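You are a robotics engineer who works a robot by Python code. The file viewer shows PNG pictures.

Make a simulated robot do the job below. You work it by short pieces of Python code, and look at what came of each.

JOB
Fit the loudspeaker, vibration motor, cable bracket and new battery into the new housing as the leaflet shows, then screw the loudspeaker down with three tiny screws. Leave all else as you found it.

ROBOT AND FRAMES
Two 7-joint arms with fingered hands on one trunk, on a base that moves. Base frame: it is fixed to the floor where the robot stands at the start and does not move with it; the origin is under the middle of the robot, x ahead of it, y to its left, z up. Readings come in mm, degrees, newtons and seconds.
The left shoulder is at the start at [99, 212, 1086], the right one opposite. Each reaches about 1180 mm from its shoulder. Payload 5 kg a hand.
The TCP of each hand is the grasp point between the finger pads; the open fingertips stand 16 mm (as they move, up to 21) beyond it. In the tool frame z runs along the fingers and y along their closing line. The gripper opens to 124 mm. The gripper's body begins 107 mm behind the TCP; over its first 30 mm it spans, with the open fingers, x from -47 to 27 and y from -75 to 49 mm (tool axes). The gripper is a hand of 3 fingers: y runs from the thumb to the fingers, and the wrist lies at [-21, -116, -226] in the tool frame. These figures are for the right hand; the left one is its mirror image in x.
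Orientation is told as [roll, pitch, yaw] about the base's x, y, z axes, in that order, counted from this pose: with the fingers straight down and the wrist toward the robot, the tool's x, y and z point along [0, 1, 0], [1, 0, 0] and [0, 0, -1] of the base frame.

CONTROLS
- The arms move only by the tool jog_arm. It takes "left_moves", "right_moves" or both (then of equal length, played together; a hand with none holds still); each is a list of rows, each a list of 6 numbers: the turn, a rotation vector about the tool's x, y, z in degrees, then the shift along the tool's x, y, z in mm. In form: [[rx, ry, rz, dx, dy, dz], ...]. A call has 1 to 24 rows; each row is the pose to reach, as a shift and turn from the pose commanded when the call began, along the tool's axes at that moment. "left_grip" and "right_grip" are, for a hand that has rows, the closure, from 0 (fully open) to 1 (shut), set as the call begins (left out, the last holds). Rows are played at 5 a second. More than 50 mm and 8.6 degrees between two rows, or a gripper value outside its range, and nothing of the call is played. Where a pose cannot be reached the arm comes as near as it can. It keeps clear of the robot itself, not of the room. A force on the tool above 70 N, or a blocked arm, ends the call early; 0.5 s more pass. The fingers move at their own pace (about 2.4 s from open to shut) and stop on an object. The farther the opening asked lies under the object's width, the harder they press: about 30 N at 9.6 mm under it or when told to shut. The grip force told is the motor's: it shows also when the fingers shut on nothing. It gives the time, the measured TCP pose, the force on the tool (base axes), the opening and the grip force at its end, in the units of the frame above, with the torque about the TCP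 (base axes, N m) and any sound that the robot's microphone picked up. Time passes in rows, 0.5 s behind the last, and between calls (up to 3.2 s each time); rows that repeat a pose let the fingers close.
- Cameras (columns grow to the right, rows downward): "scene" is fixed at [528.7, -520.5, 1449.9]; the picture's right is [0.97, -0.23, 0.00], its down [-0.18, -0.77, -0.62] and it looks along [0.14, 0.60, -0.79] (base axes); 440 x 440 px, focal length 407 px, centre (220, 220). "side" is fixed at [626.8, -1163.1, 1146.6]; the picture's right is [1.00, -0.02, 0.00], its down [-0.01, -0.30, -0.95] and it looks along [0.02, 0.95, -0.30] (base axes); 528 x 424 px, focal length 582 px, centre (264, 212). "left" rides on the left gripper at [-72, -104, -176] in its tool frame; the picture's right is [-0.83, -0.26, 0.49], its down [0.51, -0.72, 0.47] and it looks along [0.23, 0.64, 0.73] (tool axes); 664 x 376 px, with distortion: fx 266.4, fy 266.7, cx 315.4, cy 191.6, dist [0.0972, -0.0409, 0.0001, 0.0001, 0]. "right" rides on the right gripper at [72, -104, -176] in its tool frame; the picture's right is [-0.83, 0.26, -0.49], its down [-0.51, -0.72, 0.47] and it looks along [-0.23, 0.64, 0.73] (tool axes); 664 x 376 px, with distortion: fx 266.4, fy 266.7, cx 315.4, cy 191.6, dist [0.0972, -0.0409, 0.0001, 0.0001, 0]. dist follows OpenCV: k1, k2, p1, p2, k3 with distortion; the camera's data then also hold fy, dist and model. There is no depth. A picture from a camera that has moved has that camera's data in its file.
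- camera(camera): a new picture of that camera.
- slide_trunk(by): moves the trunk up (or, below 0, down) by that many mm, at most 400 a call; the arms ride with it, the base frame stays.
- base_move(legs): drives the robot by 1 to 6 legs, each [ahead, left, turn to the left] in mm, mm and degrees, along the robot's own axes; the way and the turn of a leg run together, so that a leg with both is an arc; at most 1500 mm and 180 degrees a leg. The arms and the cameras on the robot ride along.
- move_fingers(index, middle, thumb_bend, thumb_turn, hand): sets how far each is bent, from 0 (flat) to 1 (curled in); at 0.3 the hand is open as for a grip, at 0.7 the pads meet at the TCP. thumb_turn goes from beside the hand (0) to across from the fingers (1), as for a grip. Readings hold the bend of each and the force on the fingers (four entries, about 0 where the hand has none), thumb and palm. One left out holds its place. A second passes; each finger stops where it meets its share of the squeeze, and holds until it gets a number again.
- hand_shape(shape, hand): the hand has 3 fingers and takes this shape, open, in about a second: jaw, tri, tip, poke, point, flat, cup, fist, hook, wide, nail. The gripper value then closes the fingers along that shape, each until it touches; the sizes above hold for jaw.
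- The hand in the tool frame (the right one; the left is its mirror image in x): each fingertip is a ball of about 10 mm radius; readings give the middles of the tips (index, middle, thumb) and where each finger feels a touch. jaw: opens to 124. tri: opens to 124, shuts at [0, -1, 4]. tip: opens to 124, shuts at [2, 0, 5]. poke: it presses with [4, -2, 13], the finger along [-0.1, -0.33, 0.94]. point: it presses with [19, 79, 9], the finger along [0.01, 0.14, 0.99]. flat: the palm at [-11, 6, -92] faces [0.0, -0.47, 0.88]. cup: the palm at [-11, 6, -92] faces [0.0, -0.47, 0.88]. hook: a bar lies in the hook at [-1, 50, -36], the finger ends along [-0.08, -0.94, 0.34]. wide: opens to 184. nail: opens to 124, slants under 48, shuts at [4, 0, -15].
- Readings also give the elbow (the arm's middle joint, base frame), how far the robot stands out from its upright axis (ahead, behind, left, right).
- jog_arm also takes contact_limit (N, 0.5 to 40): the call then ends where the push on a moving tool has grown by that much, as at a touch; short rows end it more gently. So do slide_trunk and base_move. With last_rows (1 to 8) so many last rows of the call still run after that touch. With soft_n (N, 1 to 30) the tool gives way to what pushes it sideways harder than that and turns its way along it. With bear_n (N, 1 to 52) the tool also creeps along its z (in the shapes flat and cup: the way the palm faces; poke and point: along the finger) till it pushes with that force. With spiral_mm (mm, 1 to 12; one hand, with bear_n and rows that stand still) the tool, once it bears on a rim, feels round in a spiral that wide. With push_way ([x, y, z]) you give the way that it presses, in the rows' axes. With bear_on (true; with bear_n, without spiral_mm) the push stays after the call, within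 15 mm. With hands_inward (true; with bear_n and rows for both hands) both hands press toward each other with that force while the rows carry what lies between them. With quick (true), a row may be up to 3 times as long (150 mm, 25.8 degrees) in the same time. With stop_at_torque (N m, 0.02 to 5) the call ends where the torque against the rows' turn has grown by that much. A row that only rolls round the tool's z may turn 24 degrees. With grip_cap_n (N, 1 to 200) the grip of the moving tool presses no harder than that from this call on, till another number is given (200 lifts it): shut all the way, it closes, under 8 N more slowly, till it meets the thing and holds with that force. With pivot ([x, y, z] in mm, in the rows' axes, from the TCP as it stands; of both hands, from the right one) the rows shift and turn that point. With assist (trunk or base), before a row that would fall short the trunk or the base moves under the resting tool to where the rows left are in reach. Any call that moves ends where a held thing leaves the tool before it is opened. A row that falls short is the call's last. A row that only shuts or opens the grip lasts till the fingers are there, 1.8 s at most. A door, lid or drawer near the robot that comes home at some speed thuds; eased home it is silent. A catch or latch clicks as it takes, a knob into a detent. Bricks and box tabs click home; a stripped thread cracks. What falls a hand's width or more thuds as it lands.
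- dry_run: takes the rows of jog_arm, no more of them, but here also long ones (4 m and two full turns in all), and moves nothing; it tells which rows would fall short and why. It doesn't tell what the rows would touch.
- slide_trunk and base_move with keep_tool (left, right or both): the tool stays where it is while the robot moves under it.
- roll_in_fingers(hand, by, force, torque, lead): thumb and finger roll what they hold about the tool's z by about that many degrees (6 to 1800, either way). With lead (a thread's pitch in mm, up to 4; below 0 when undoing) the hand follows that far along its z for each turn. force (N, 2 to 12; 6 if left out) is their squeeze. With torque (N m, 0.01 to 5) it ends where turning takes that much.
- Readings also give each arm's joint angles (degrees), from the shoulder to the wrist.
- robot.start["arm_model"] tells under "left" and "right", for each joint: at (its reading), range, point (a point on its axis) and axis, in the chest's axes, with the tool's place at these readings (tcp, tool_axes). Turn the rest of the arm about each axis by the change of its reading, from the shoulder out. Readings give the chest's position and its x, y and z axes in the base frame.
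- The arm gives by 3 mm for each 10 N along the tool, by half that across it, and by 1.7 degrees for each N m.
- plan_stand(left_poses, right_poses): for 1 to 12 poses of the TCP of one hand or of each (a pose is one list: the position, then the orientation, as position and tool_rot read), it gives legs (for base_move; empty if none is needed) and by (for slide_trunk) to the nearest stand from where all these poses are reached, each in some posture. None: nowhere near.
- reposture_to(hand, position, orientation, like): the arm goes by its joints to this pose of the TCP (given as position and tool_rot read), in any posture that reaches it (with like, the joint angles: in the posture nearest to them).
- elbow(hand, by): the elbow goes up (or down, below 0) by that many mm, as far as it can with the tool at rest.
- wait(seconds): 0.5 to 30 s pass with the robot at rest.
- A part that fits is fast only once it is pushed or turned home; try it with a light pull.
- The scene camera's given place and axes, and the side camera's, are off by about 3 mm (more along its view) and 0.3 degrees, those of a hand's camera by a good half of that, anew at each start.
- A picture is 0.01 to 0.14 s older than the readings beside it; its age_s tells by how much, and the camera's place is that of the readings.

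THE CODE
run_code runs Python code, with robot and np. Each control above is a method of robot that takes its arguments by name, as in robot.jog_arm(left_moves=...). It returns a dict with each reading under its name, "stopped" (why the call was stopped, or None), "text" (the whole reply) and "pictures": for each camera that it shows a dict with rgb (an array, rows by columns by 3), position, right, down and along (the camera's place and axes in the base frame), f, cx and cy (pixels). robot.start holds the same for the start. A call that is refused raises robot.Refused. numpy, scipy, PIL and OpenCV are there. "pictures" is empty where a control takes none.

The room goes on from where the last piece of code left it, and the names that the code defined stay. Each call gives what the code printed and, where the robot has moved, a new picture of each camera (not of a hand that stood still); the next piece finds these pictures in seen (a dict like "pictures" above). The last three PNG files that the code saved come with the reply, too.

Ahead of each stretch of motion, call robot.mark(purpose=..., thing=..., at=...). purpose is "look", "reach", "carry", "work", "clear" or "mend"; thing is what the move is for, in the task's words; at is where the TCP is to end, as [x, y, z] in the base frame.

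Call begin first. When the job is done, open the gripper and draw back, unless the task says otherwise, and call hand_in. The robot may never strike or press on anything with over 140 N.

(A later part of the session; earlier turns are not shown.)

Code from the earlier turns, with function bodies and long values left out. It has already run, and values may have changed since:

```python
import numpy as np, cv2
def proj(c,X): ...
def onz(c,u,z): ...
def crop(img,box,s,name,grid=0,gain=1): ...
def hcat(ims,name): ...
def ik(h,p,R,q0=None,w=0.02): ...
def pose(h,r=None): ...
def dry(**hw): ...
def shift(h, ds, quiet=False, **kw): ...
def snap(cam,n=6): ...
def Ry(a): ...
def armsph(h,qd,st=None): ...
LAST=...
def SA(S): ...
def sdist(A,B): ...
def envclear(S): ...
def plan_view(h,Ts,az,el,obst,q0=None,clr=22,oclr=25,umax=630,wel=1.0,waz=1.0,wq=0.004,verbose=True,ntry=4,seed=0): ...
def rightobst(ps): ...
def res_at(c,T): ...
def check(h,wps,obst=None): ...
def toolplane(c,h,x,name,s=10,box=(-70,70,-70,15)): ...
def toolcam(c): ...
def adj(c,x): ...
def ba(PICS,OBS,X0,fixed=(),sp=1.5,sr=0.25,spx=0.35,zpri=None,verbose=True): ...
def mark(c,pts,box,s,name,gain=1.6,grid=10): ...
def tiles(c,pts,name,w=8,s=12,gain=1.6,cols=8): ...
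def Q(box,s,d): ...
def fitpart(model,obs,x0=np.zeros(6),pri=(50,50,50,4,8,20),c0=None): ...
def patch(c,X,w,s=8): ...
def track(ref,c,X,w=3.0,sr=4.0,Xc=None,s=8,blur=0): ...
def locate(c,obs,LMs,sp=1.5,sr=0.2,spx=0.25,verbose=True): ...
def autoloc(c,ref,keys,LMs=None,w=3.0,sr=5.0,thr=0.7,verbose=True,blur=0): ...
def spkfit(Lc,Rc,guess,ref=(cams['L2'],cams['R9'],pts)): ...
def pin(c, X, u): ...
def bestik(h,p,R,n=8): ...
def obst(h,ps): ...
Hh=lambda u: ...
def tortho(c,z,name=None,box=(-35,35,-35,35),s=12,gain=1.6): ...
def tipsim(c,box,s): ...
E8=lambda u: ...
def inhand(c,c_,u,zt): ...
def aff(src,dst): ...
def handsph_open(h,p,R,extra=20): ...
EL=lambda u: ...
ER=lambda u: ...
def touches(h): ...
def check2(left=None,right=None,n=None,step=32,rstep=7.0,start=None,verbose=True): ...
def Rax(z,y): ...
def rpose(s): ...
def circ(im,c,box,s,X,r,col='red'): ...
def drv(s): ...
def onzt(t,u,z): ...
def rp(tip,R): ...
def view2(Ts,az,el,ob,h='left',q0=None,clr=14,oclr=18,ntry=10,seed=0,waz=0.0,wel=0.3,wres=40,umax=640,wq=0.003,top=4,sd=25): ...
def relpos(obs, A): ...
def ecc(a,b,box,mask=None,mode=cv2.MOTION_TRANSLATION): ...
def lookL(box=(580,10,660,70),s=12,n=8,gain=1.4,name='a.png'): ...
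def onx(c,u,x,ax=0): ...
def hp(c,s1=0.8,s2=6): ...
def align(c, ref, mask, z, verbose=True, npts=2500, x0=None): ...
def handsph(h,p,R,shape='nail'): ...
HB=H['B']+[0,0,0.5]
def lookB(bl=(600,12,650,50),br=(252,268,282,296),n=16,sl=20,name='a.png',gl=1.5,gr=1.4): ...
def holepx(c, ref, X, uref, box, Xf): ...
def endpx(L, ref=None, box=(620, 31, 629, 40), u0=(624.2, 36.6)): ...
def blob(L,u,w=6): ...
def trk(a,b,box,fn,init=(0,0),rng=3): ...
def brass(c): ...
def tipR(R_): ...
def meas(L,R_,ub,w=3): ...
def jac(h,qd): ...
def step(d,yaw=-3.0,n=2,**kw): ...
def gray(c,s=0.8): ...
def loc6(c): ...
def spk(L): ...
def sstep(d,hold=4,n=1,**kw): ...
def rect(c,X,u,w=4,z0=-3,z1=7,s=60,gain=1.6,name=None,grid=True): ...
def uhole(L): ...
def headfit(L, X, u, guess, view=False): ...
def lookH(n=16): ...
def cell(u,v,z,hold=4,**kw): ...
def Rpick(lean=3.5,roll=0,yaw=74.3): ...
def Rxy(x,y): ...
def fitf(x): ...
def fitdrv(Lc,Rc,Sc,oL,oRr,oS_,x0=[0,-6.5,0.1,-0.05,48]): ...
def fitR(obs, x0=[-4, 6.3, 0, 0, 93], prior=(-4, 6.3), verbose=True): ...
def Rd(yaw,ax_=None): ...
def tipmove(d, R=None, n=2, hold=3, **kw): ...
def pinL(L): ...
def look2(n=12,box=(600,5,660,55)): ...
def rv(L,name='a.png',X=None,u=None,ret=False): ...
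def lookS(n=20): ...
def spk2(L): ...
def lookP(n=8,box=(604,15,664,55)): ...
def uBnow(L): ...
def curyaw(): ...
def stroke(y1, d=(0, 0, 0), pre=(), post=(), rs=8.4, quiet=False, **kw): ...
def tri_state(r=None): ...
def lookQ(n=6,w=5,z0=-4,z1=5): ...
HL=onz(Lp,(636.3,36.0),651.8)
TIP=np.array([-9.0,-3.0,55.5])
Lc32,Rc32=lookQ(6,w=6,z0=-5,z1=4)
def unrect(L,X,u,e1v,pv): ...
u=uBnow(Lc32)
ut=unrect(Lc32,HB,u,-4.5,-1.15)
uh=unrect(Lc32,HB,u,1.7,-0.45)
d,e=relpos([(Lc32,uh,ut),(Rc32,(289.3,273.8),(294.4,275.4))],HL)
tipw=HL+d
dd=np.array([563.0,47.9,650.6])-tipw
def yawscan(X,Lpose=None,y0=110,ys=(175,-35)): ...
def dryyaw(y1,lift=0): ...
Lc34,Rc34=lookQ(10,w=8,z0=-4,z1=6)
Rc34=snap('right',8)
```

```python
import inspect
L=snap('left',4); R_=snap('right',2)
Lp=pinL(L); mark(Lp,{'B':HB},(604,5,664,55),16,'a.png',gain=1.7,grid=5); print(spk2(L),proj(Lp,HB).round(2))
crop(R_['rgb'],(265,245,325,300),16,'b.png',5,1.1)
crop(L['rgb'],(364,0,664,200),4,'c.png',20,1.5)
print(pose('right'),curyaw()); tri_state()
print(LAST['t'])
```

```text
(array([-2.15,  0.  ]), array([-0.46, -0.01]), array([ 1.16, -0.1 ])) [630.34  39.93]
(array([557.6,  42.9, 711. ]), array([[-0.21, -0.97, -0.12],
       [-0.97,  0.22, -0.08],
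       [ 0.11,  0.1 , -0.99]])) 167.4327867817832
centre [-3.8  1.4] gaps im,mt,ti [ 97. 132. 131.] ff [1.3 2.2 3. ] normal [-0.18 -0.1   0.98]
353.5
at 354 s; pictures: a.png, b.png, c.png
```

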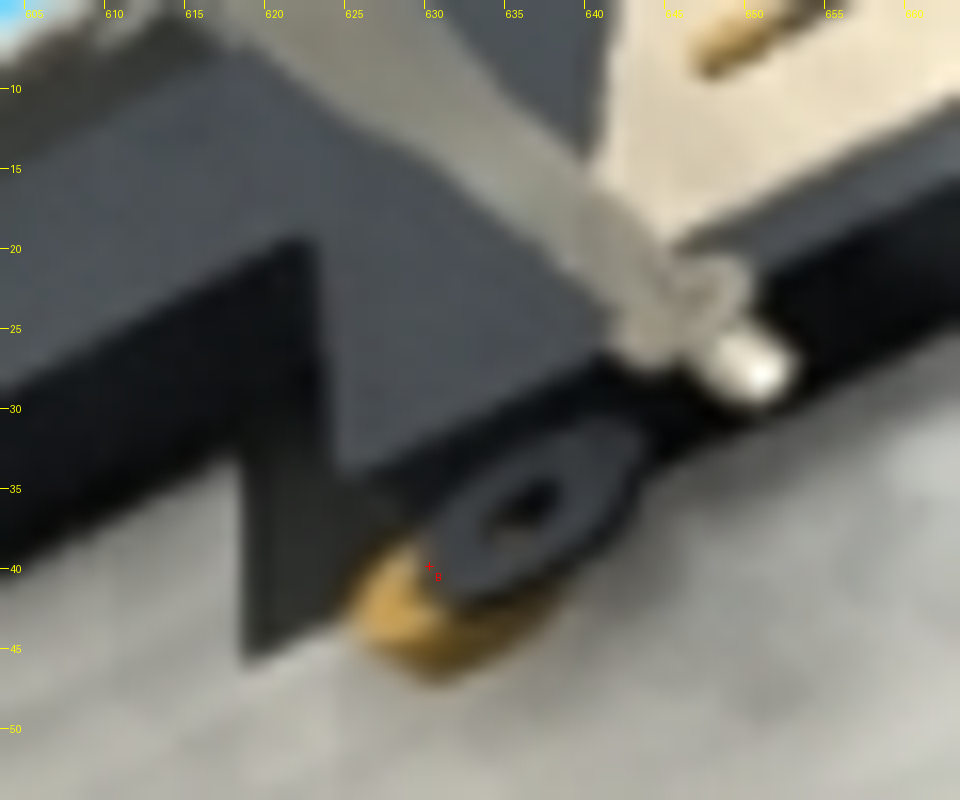

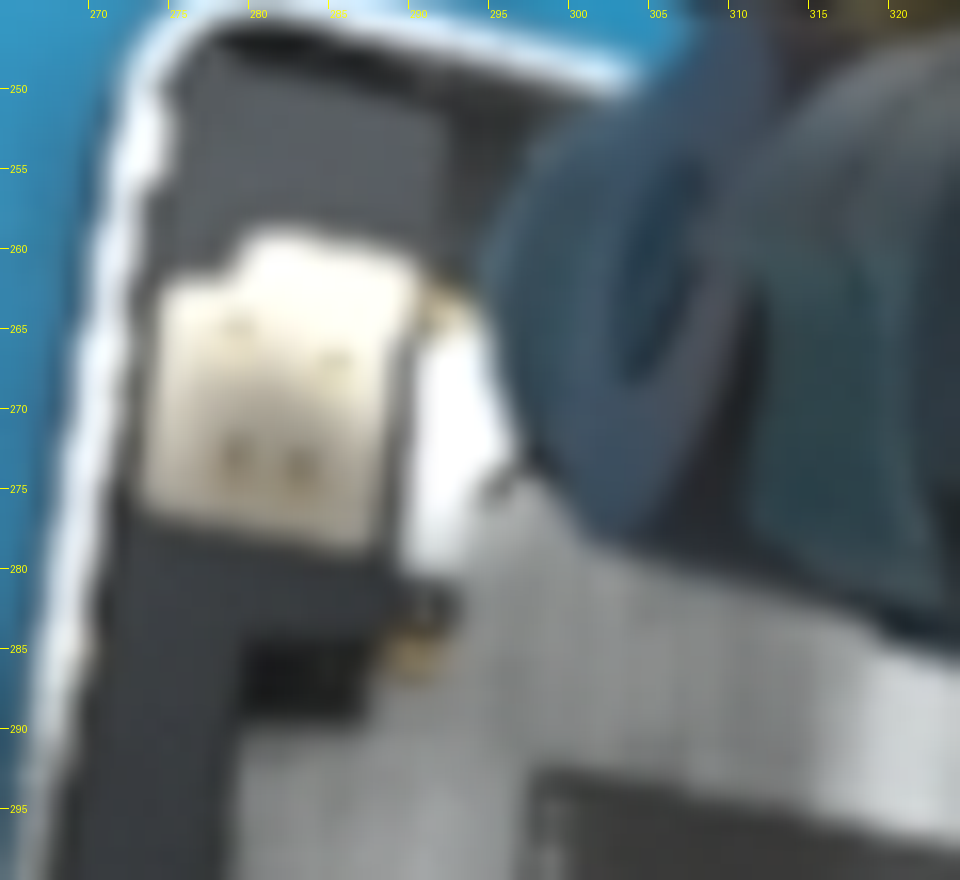

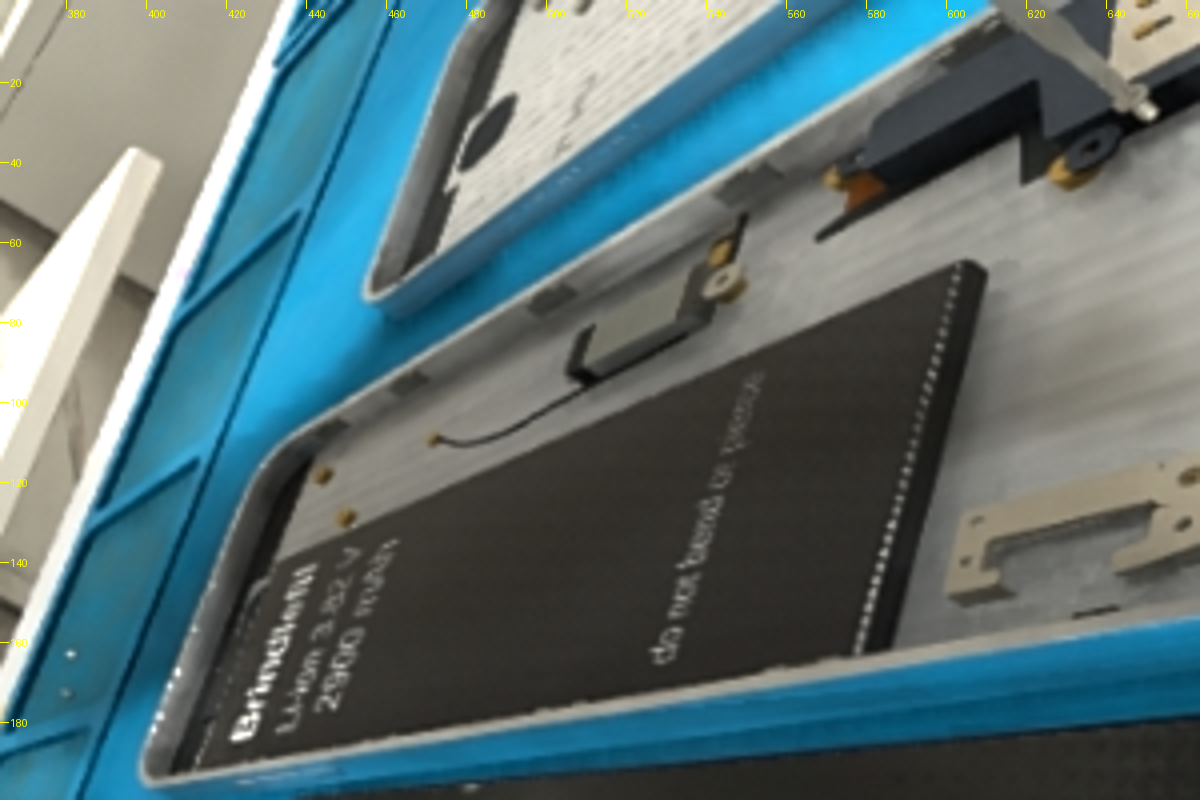

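```python
Lug=HB+np.array([-1.8,-0.3,0])
for rh in [(295,275.3),(295.3,275.0),(294.7,275.5)]:
    print(relpos([(L,(636.3,36.1),(646,24)),(R_,(291,282.5),rh)],Lug))
print(HB, R_['position'], L['position'])
Lp=pinL(L); print(onz(Lp,(636.3,36.1),651.8))
```

```text
(array([-5.5 ,  1.83,  4.42]), [array([ 0.09, -0.1 ]), array([0.02, 0.02])])
(array([-5.68,  2.06,  4.64]), [array([ 0.26, -0.29]), array([0.04, 0.09])])
(array([-5.35,  1.61,  4.23]), [array([ 0.04, -0.04]), array([ 0.01, -0.  ])])
[561.62  45.42 651.8 ] [663.6 -38.2 883.8] [495.3 160.8 744.3]
[559.9   44.91 651.8 ]
at 354 s; pictures: none, as the robot has not moved
```

```python
robot.mark(purpose='mend',thing='loudspeaker (push back over its bosses)',at=[560.5,41.5,707])
r=shift('right',[(0.6,-1.0,-1.0),(1.2,-1.5,-2.2),(1.3,-1.6,-3.3)]+[(1.3,-1.6,-3.3)]*3)
L=snap('left',4); R_=snap('right',2)
Lp=pinL(L); mark(Lp,{'B':HB},(614,10,664,55),16,'a.png',gain=1.7,grid=5); print(spk2(L),proj(Lp,HB).round(2))
crop(R_['rgb'],(275,260,315,295),20,'b.png',5,1.1)
```

```text
t 354.8 stopped: None
  right [558.8, 41.2, 708.8] [6.2, -6.0, 167.1] F [-0.1, -0.4, -0.6] T [0.01, -0.02, -0.02] w 8.6 g 2.9 ff [1.4, 2.2, 0.0, 0.1, 2.9, 0.0]
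     tips [[2.1, 11.9, 5.2], [-16.3, 6.5, 1.2], [0.6, -10.8, 2.7]] q [90.5, 18.5, -80.6, 84.7, 102.8, -100.8, -97.9]
   > left_mean force: [-0.12, 0.11, -0.26]
   > right_mean force: [0.09, -0.1, -0.38]
   > right_touch: [[-0.7, 4.8, 4.3], [-8.0, 3.5, 3.3], [-3.3, -3.3, 3.8]]
   > right joints allow a turn about the tool's z of: [190.0, -90.0]
(array([-2.22, -0.05]), array([-0.5 ,  0.12]), array([ 1.02, -0.49])) [630.22  39.53]
at 355 s; pictures: scene, side, a.png, b.png
```

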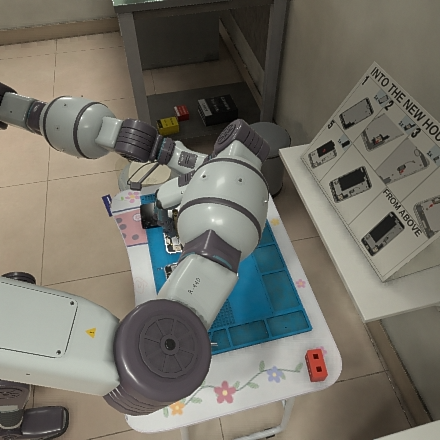

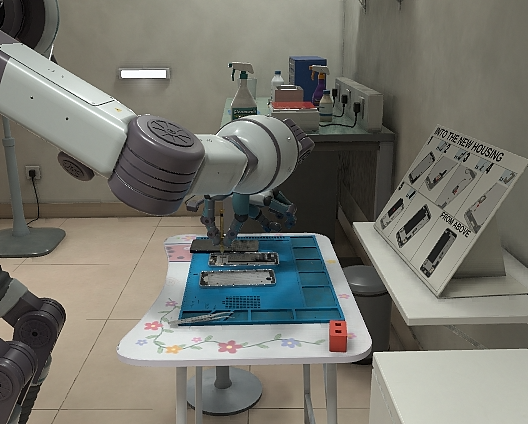

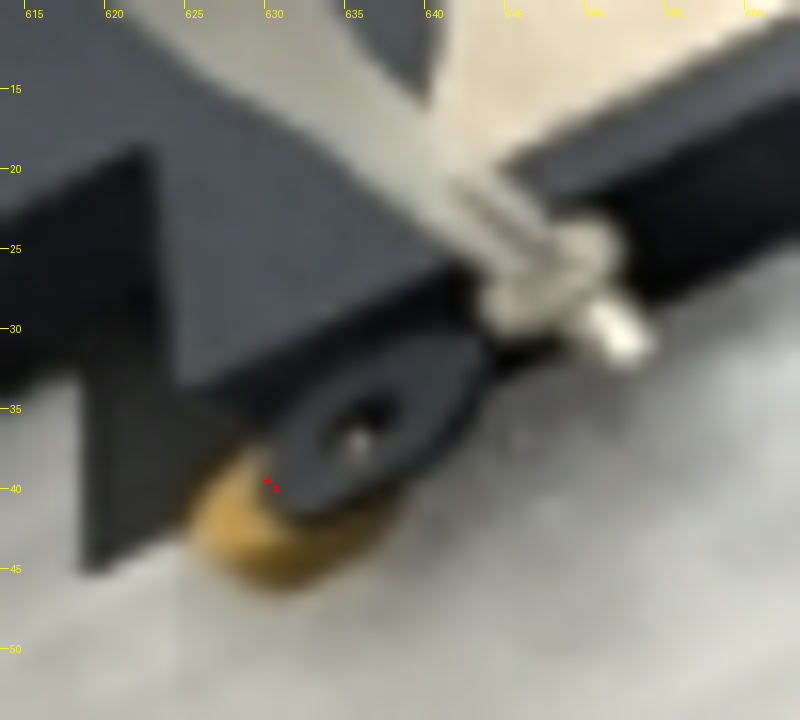

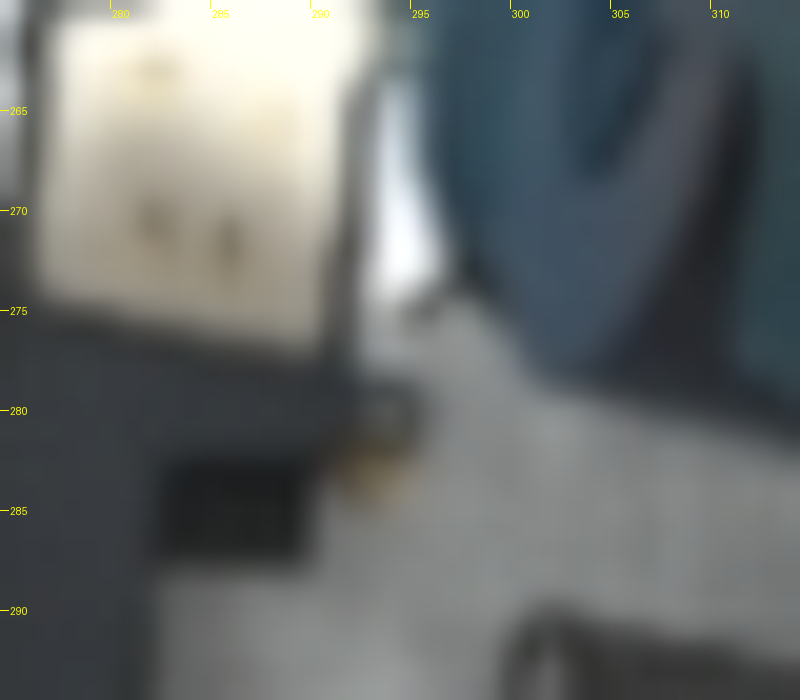

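```python
print(relpos([(L,(636.0,35.8),(647.8,26.5)),(R_,(293.9,280.2),(295.4,275.3))],Lug))
print(relpos([(L,(636.0,35.8),(652.8,31.3)),(R_,(293.9,280.2),(294.4,276.3))],Lug))
```

```text
(array([-4.3 ,  0.41,  1.67]), [array([-0.5 ,  0.53]), array([-0.07, -0.23])])
(array([-4.37,  0.52, -1.06]), [array([-0.32,  0.32]), array([-0.04, -0.15])])
at 355 s; pictures: none, as the robot has not moved
```

```python
r=shift('right',[(0.3,-0.1,-1.1),(1.2,-0.1,-1.2),(2.2,-0.1,-1.2)]+[(2.2,-0.1,-1.2)]*3)
L=snap('left',3); R_=snap('right',1)
Lp=pinL(L); mark(Lp,{'B':HB},(614,10,664,55),16,'a.png',gain=1.7,grid=5); print(spk2(L),proj(Lp,HB).round(2))
crop(R_['rgb'],(275,260,315,295),20,'b.png',5,1.1)
```

```text
t 356.1 stopped: None
  right [560.4, 40.7, 708.4] [6.2, -6.0, 167.1] F [-0.2, 0.6, 0.3] T [0.01, 0.0, 0.01] w 8.6 g 2.3 ff [1.4, 2.3, 0.0, 0.1, 2.9, 0.0]
     tips [[2.1, 11.9, 5.2], [-16.3, 6.5, 1.2], [0.6, -10.8, 2.7]] q [90.5, 18.4, -80.5, 84.3, 102.7, -100.8, -98.2]
   > left_mean force: [0.31, -0.09, -0.04]
   > right_mean force: [-0.2, 0.18, -0.05]
   > right_touch: [[-0.7, 5.3, 3.8], [-7.1, 3.1, 3.6], [-2.1, -2.5, 4.3]]
   > right joints allow a turn about the tool's z of: [190.0, -90.0]
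(array([-2.13,  0.09]), array([-0.64,  0.29]), array([ 1.06, -0.34])) [630.28  39.74]
at 358 s; pictures: scene, side, a.png, b.png
```

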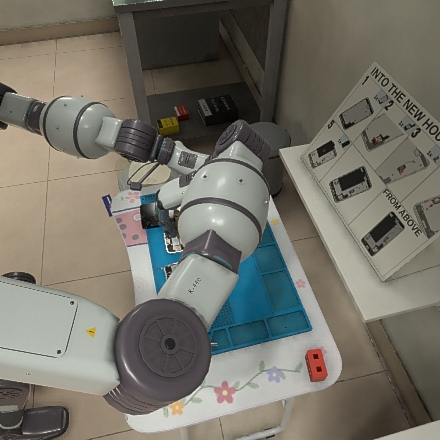

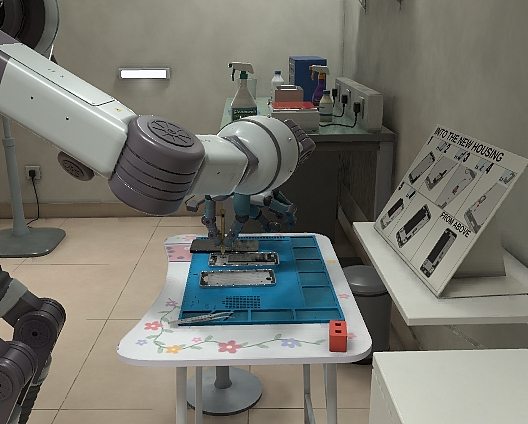

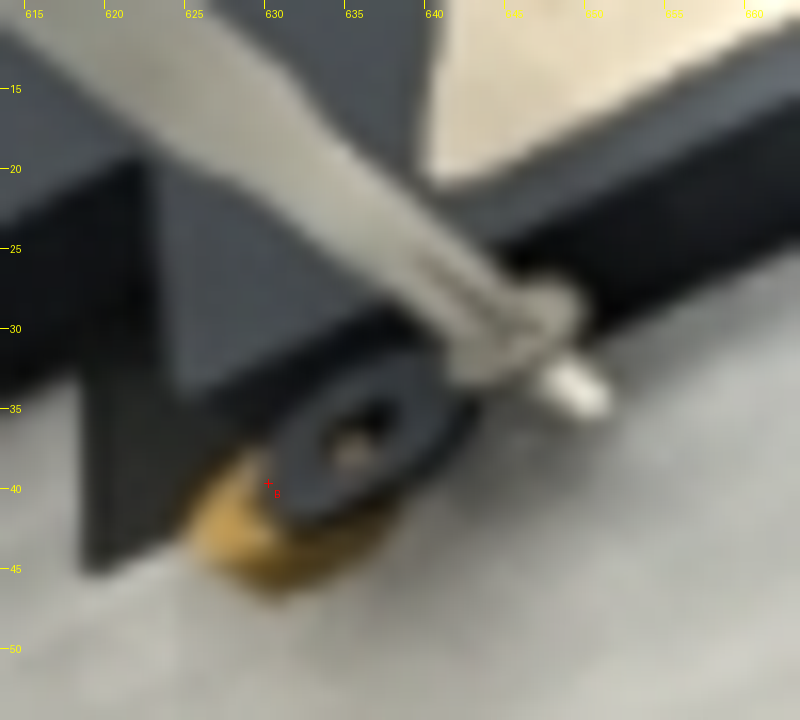

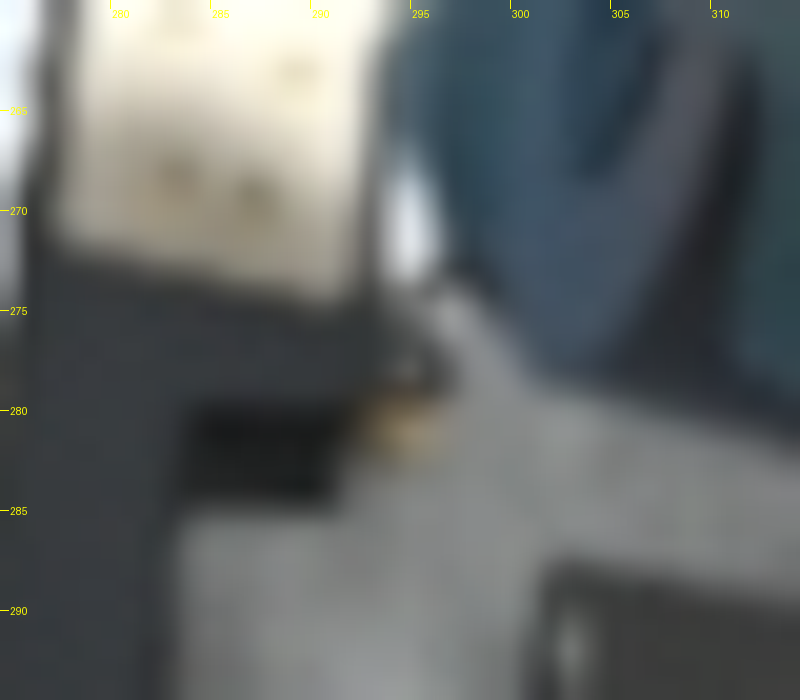

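```python
r=sstep((1.4,0.2,-0.1),hold=3,n=2,quiet=True)
L=snap('left',3); R_=snap('right',1)
Lp=pinL(L); mark(Lp,{'B':HB},(614,15,664,55),16,'a.png',gain=1.7,grid=5); print(spk2(L),proj(Lp,HB).round(2),pose('right')[0])
```

```text
(array([-1.25,  0.03]), array([-2.72,  1.25]), array([ 0.74, -0.03])) [629.98  40.01] [562.5  41.1 707.1]
at 365 s; pictures: scene, side, a.png
```

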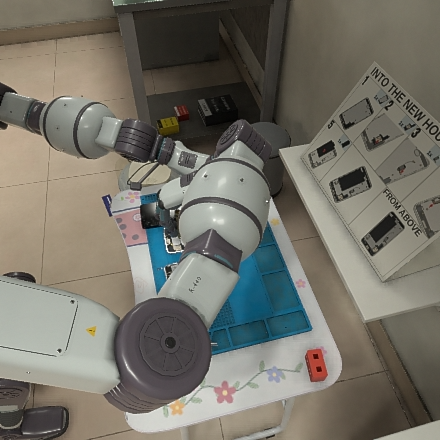

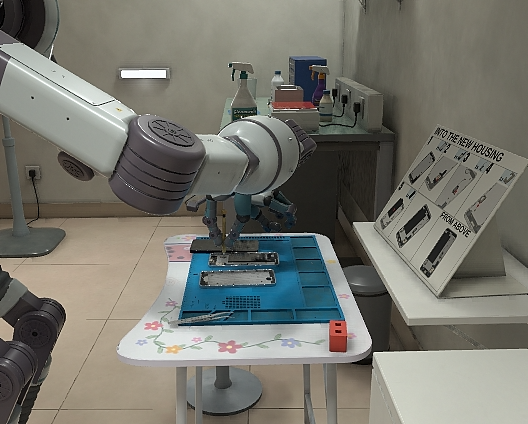

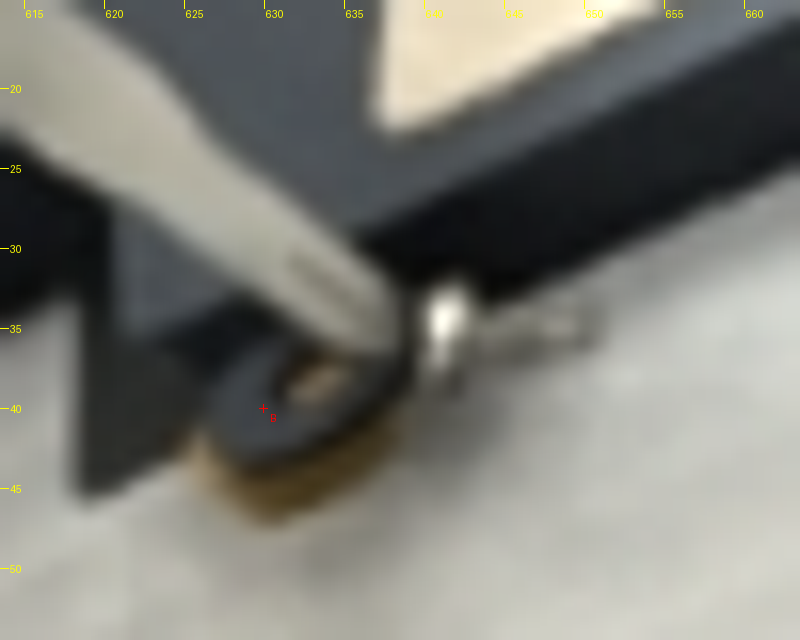

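```python
print(LAST['text'][:900])
L=snap('left',4); R_=snap('right',2)
Lp=pinL(L); mark(Lp,{'B':HB},(620,22,660,50),24,'a.png',gain=2.0,grid=5); print(spk2(L),proj(Lp,HB).round(2),pose('right')[0])
crop(R_['rgb'],(280,260,315,290),24,'b.png',5,1.3)
rect(L,HB,uBnow(L),w=7,z0=-5,z1=5,s=60,gain=2.0,name='c.png')
```

```text
t: 363.6
left_position: [706.7, 159.2, 692.0]
left_tool_rot: [32.1, -26.2, -47.5]
left_wrist_force: [-0.7, -0.7, 0.0]
left_mean force: [-0.01, -0.15, -0.16]
left_ft_torque: [-0.02, 0.05, 0.02]
left_width: 20.5
left_grasp_force: 0.0
left_shape: nail
left_bend: [0.72, 0.93, 0.5, 1.0]
left_finger forces: [0.0, 0.0, 0.0, 0.0, 0.0, 0.0]
left_fingertips: [[-4.4, 19.5, -13.8], [13.0, -4.4, -57.5], [-2.8, -22.1, -15.9]]
left_joint angles: [35.1, 38.0, -30.1, 114.5, 2.0, -31.3, 4.7]
left_elbow: [142.1, 493.2, 802.7]
right_position: [562.5, 41.1, 707.1]
right_tool_rot: [6.2, -6.0, 167.1]
right_wrist_force: [0.1, 0.0, 0.2]
right_mean force: [0.05, 0.11, -0.12]
right_ft_torque: [-0.02, 0.0, 0.01]
right_width: 8.6
right_grasp_force: 2.9
right_shape: fingers
right_bend: [0.68, 0.71, 0.69, 1.0]
right_finger forces: [1.5, 2.3, 0.1, 0.0, 3.0, 0.0]
right_fingertips: [[2.1, 11.9, 5.2], [-16.3, 6.5, 1.2], [
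(array([-1.27,  0.04]), array([-2.7 ,  1.28]), array([ 0.76, -0.09])) [629.93  39.96] [562.5  41.1 707.1]
at 365 s; pictures: a.png, b.png, c.png
```

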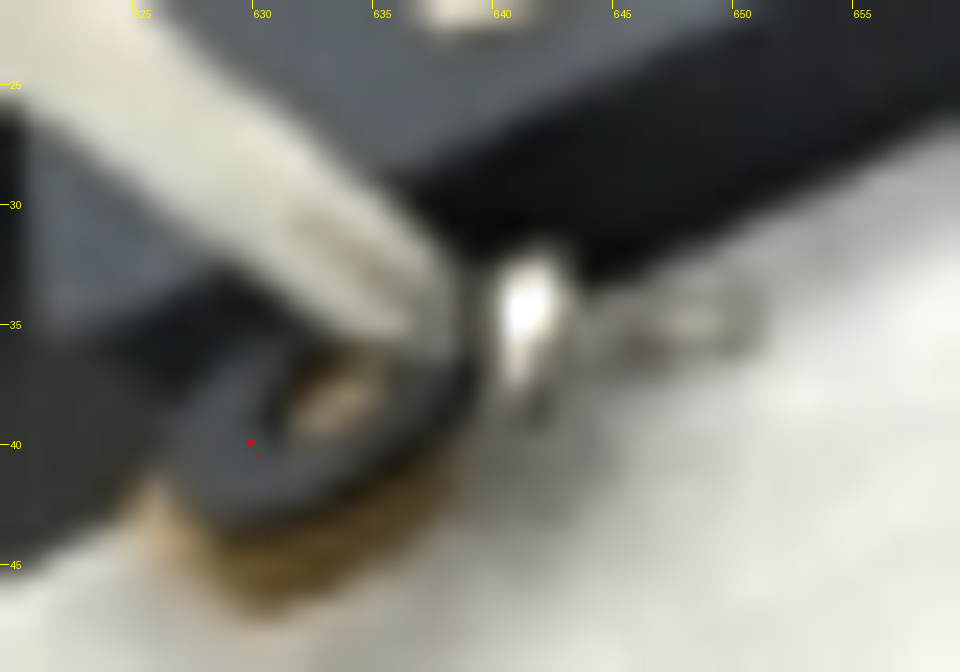

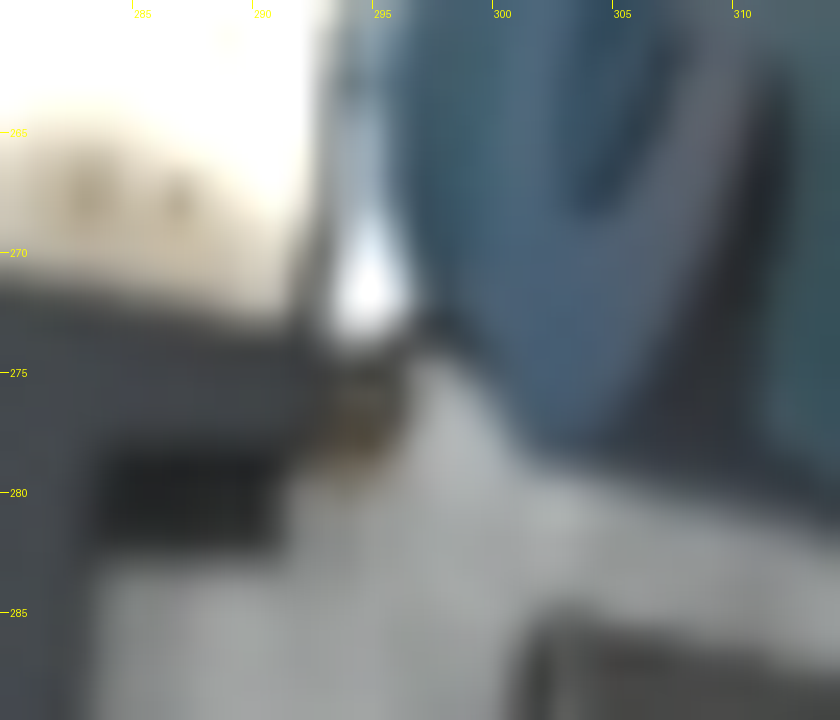

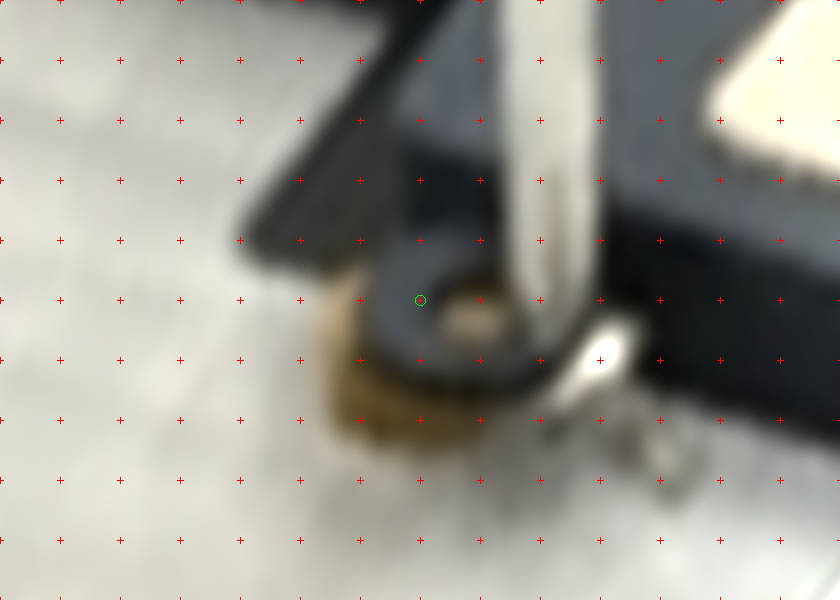

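```python
r=shift('right',[(-0.4,0,0.5),(-1.3,0,0.8),(-2.0,0,1.0)]+[(-2.0,0,1.0)]*3,quiet=True)
L=snap('left',3)
rect(L,HB,uBnow(L),w=7,z0=-5,z1=5,s=60,gain=2.0,name='c.png'); print(spk2(L),pose('right')[0])
```

```text
(array([-1.41,  0.06]), array([-2.6 ,  1.18]), array([0.89, 0.02])) [560.8  40.6 708.9]
at 366 s; pictures: scene, side, c.png
```

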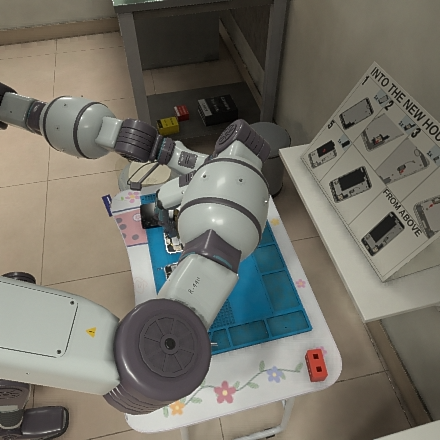

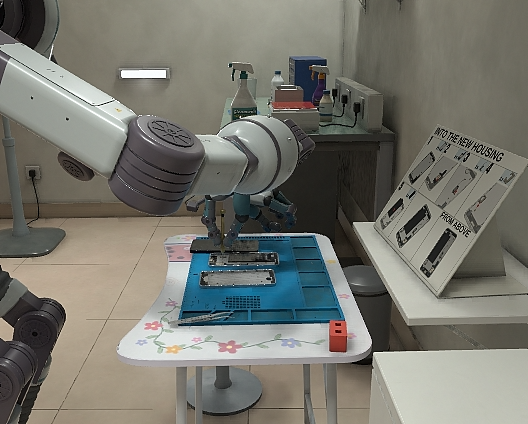

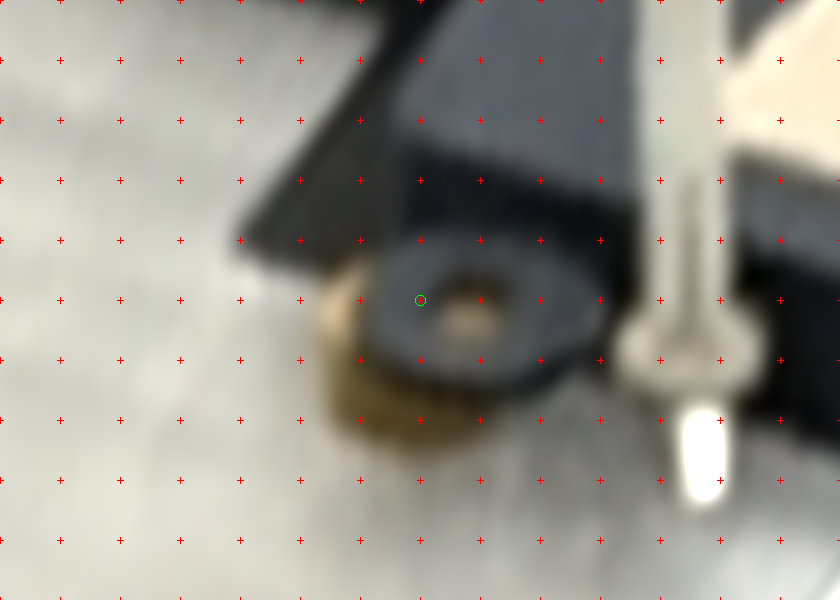

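```python
r=sstep((1.8,0.1,-0.1),hold=3,n=2,quiet=True)
L=snap('left',2)
rect(L,HB,uBnow(L),w=7,z0=-5,z1=5,s=60,gain=2.0,name='c.png'); print(spk2(L),pose('right')[0])
```

```text
(array([-1.32,  0.11]), array([-2.64,  1.23]), array([ 0.78, -0.06])) [562.9  40.9 708.2]
at 369 s; pictures: scene, side, c.png
```

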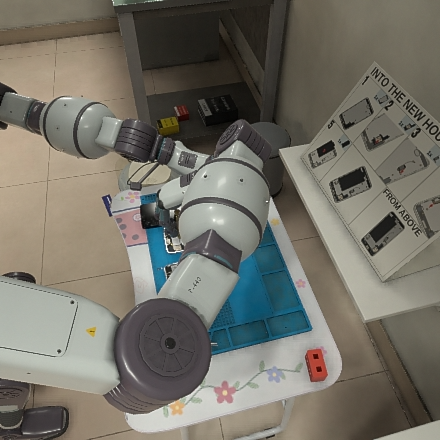

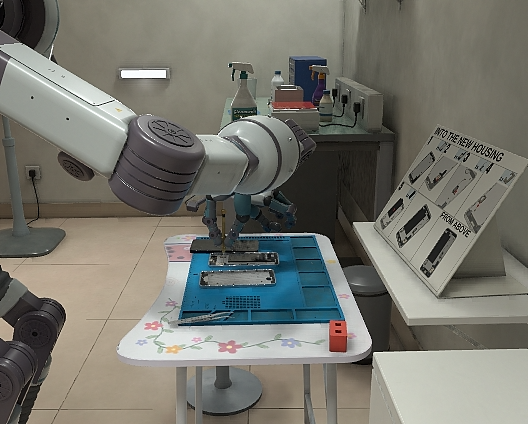

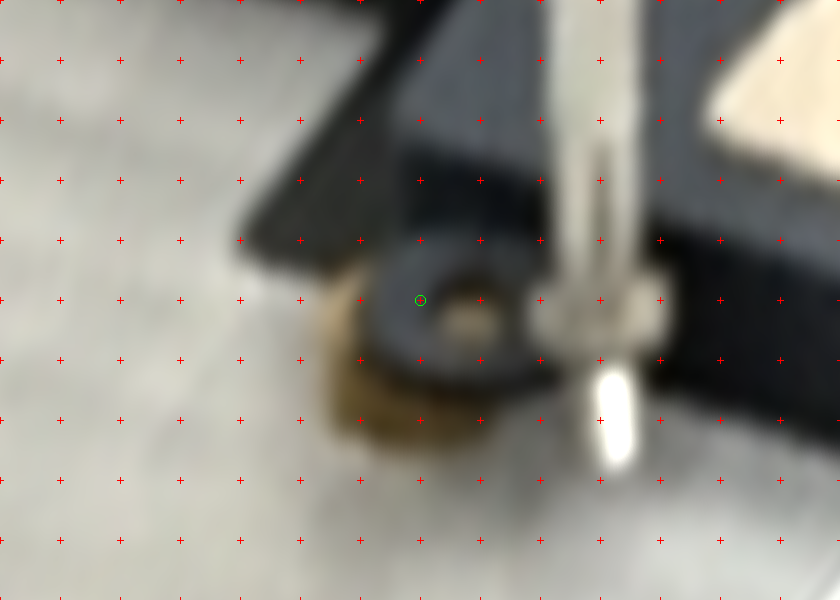

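```python
r=shift('right',[(0.1,0,-0.4),(0.5,0,-0.4),(0.8,0,-0.4)]+[(0.8,0,-0.4)]*3,quiet=True)
L=snap('left',2)
rect(L,HB,uBnow(L),w=7,z0=-5,z1=5,s=60,gain=2.0,name='c.png'); print(spk2(L),pose('right')[0])
```

```text
(array([-0.4 ,  0.17]), array([-4.92,  2.48]), array([0.9 , 0.03])) [563.2  41.7 706.4]
at 371 s; pictures: scene, side, c.png
```

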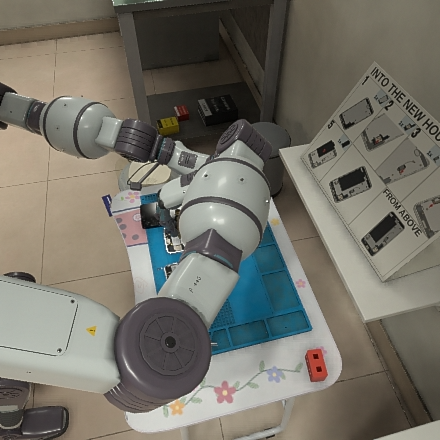

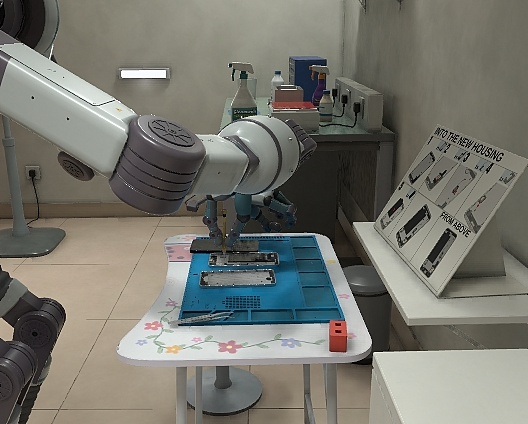

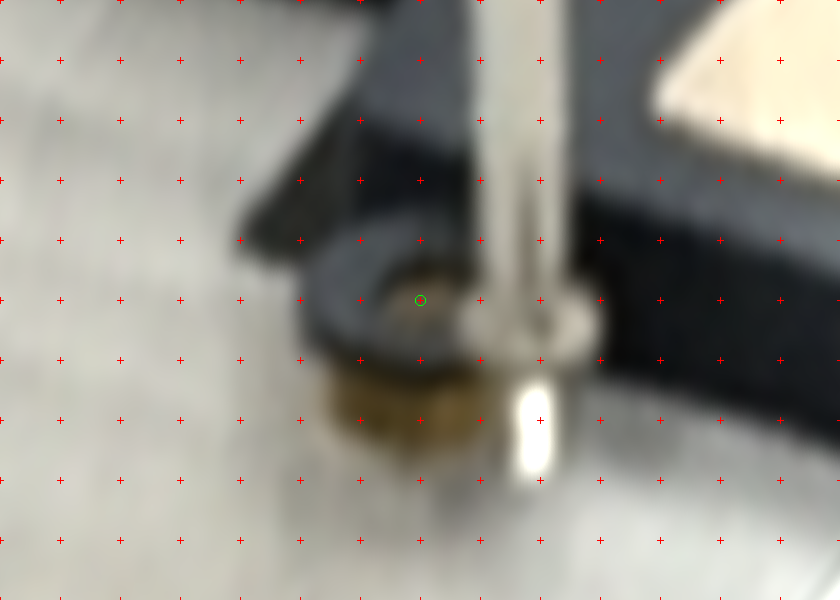

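```python
robot.mark(purpose='carry',thing='first screw to the loudspeaker middle lug',at=[565.5,41,710])
Lc40=L
r=shift('right',[(-0.8,0,0.2),(-0.9,0,2.0),(-0.3,-0.1,3.6),(1.0,-0.3,3.8),(2.0,-0.4,3.8)]+[(2.0,-0.4,3.8)]*3,quiet=True)
L=snap('left',4); R_=snap('right',3)
hcat([rect(L,HB,uBnow(L),w=5,z0=-4,z1=6,s=70,gain=1.8),crop(R_['rgb'],(280,258,312,290),22,None,2,1.2)],'a.png'); print(spk2(L),pose('right')[0],headfit(L,HB,uBnow(L),None))
```

```text
(array([-0.02,  0.13]), array([-4.91,  2.53]), array([ 0.75, -0.24])) [563.5  39.7 712.1] (array([0.73, 3.36]), 0.92)
at 372 s; pictures: scene, right, side, a.png
```

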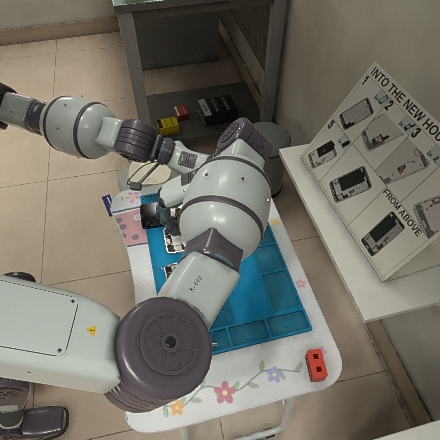

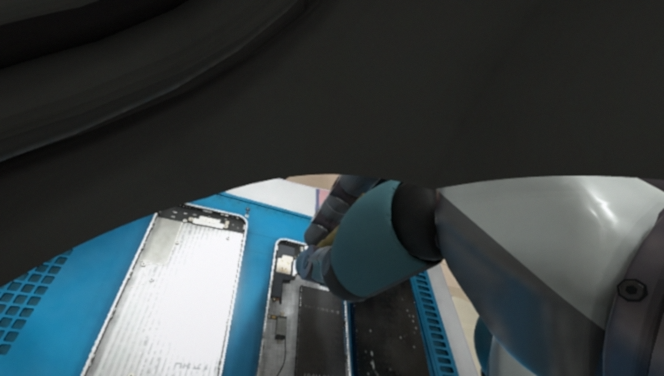

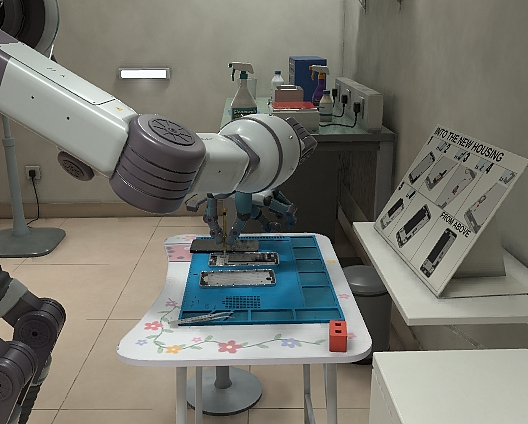

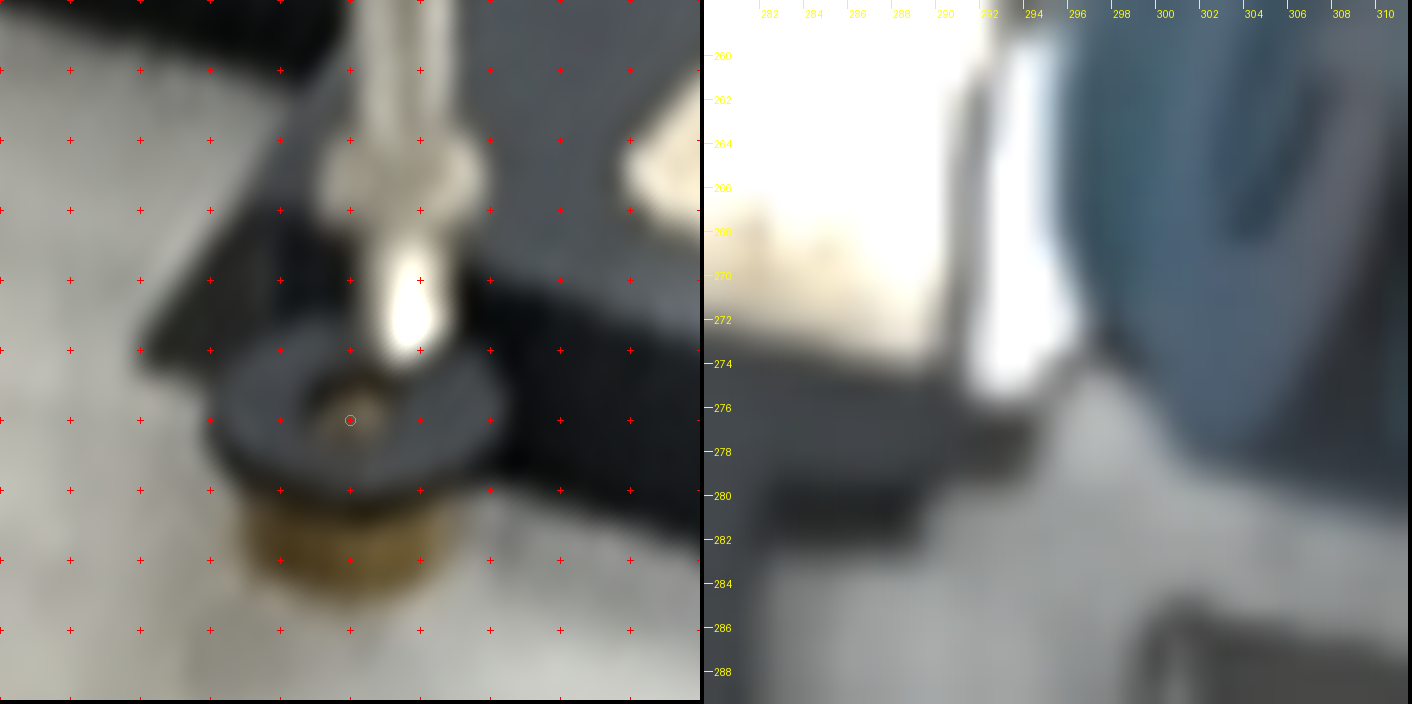

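```python
Lc41=snap('left',8); Rc41=snap('right',12); L=Lc41; R_=Rc41
u=uBnow(L); hp=unrect(L,HB,u,0.73,3.36); print(u,hp)
for lug in [(292.7,277.9),(292.5,277.6),(293,278.2)]:
  for hd in [(295.4,275.3),(295.0,275.3)]:
    print(lug,hd,relpos([(L,u,hp),(R_,lug,hd)],HB)[0].round(2))
hcat([crop(R_['rgb'],(286,268,302,284),40,None,2,1.6),crop(Rc34['rgb'],(286,268,302,288),32,None,2,1.6)],'a.png')
print(ecc(Rc34,R_,(274,258,290,290)))
print(ecc(Rc34,R_,(297,292,312,300)))
print(LAST['t'])
```

```text
[629.99  39.8 ] [624.66  31.91]
(292.7, 277.9) (295.4, 275.3) [-0.99  0.69  4.73]
(292.7, 277.9) (295.0, 275.3) [-0.92  0.4   4.55]
(292.5, 277.6) (295.4, 275.3) [-0.89  0.83  4.73]
(292.5, 277.6) (295.0, 275.3) [-0.81  0.53  4.56]
(293, 278.2) (295.4, 275.3) [-1.08  0.48  4.68]
(293, 278.2) (295.0, 275.3) [-1.01  0.18  4.5 ]
(array([ 2.02, -4.22]), 0.945)
(array([ 0.85, -7.24]), 0.968)
372.2
at 372 s; pictures: a.png
```

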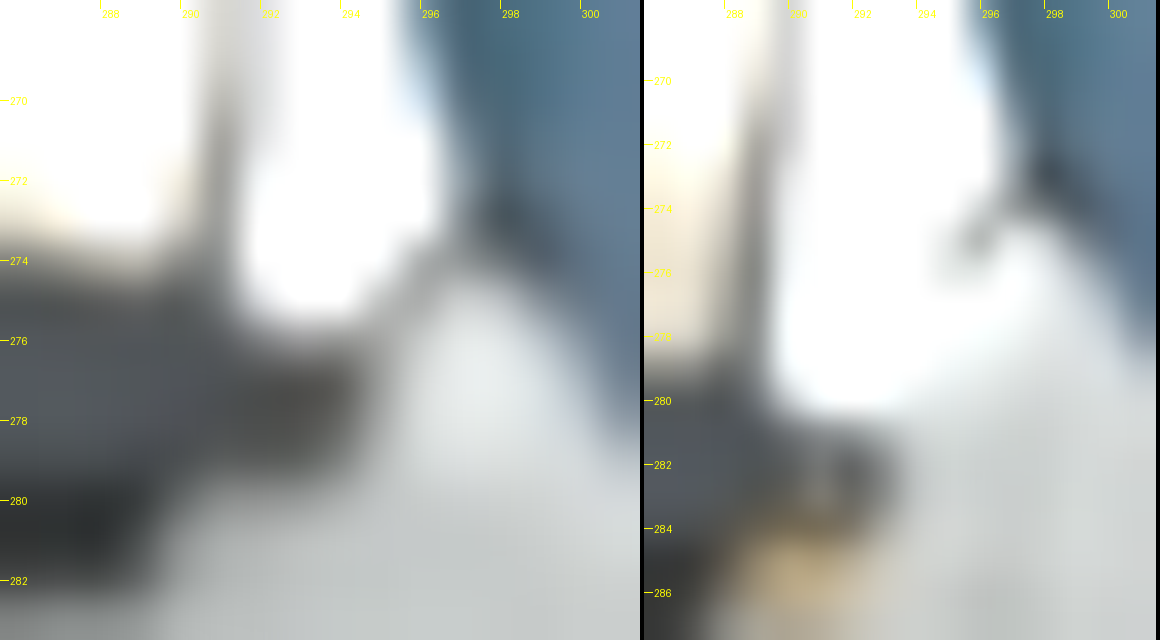

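```python
r=sstep((0.85,-0.3,-0.6),hold=3,n=1,quiet=True)
def lookH(nl=6,nr=6):
    L=snap('left',nl); R_=snap('right',nr); u=uBnow(L); hf=headfit(L,HB,u,None)
    hcat([rect(L,HB,u,w=5,z0=-4,z1=6,s=70,gain=1.8),crop(R_['rgb'],(284,266,304,286),35,None,2,1.2)],'a.png')
    sh=ecc(Rc41,R_,(276,254,292,286))[0]; hp=unrect(L,HB,u,*hf[0])
    print('spk',spk2(L)[0],'head',hf,'Rshift',sh,'rel',relpos([(L,u,hp),(R_,np.array([292.8,278.0])+sh,(295.1,275.3))],HB)[0].round(2),pose('right')[0])
    return L,R_
Lc42,Rc42=lookH()
```

```text
spk [-0.02  0.13] head (array([0.07, 2.81]), 0.93) Rshift [ 0.86 -1.23] rel [-0.09  0.06  3.44] [565.7  39.9 710.9]
at 373 s; pictures: scene, side, a.png
```

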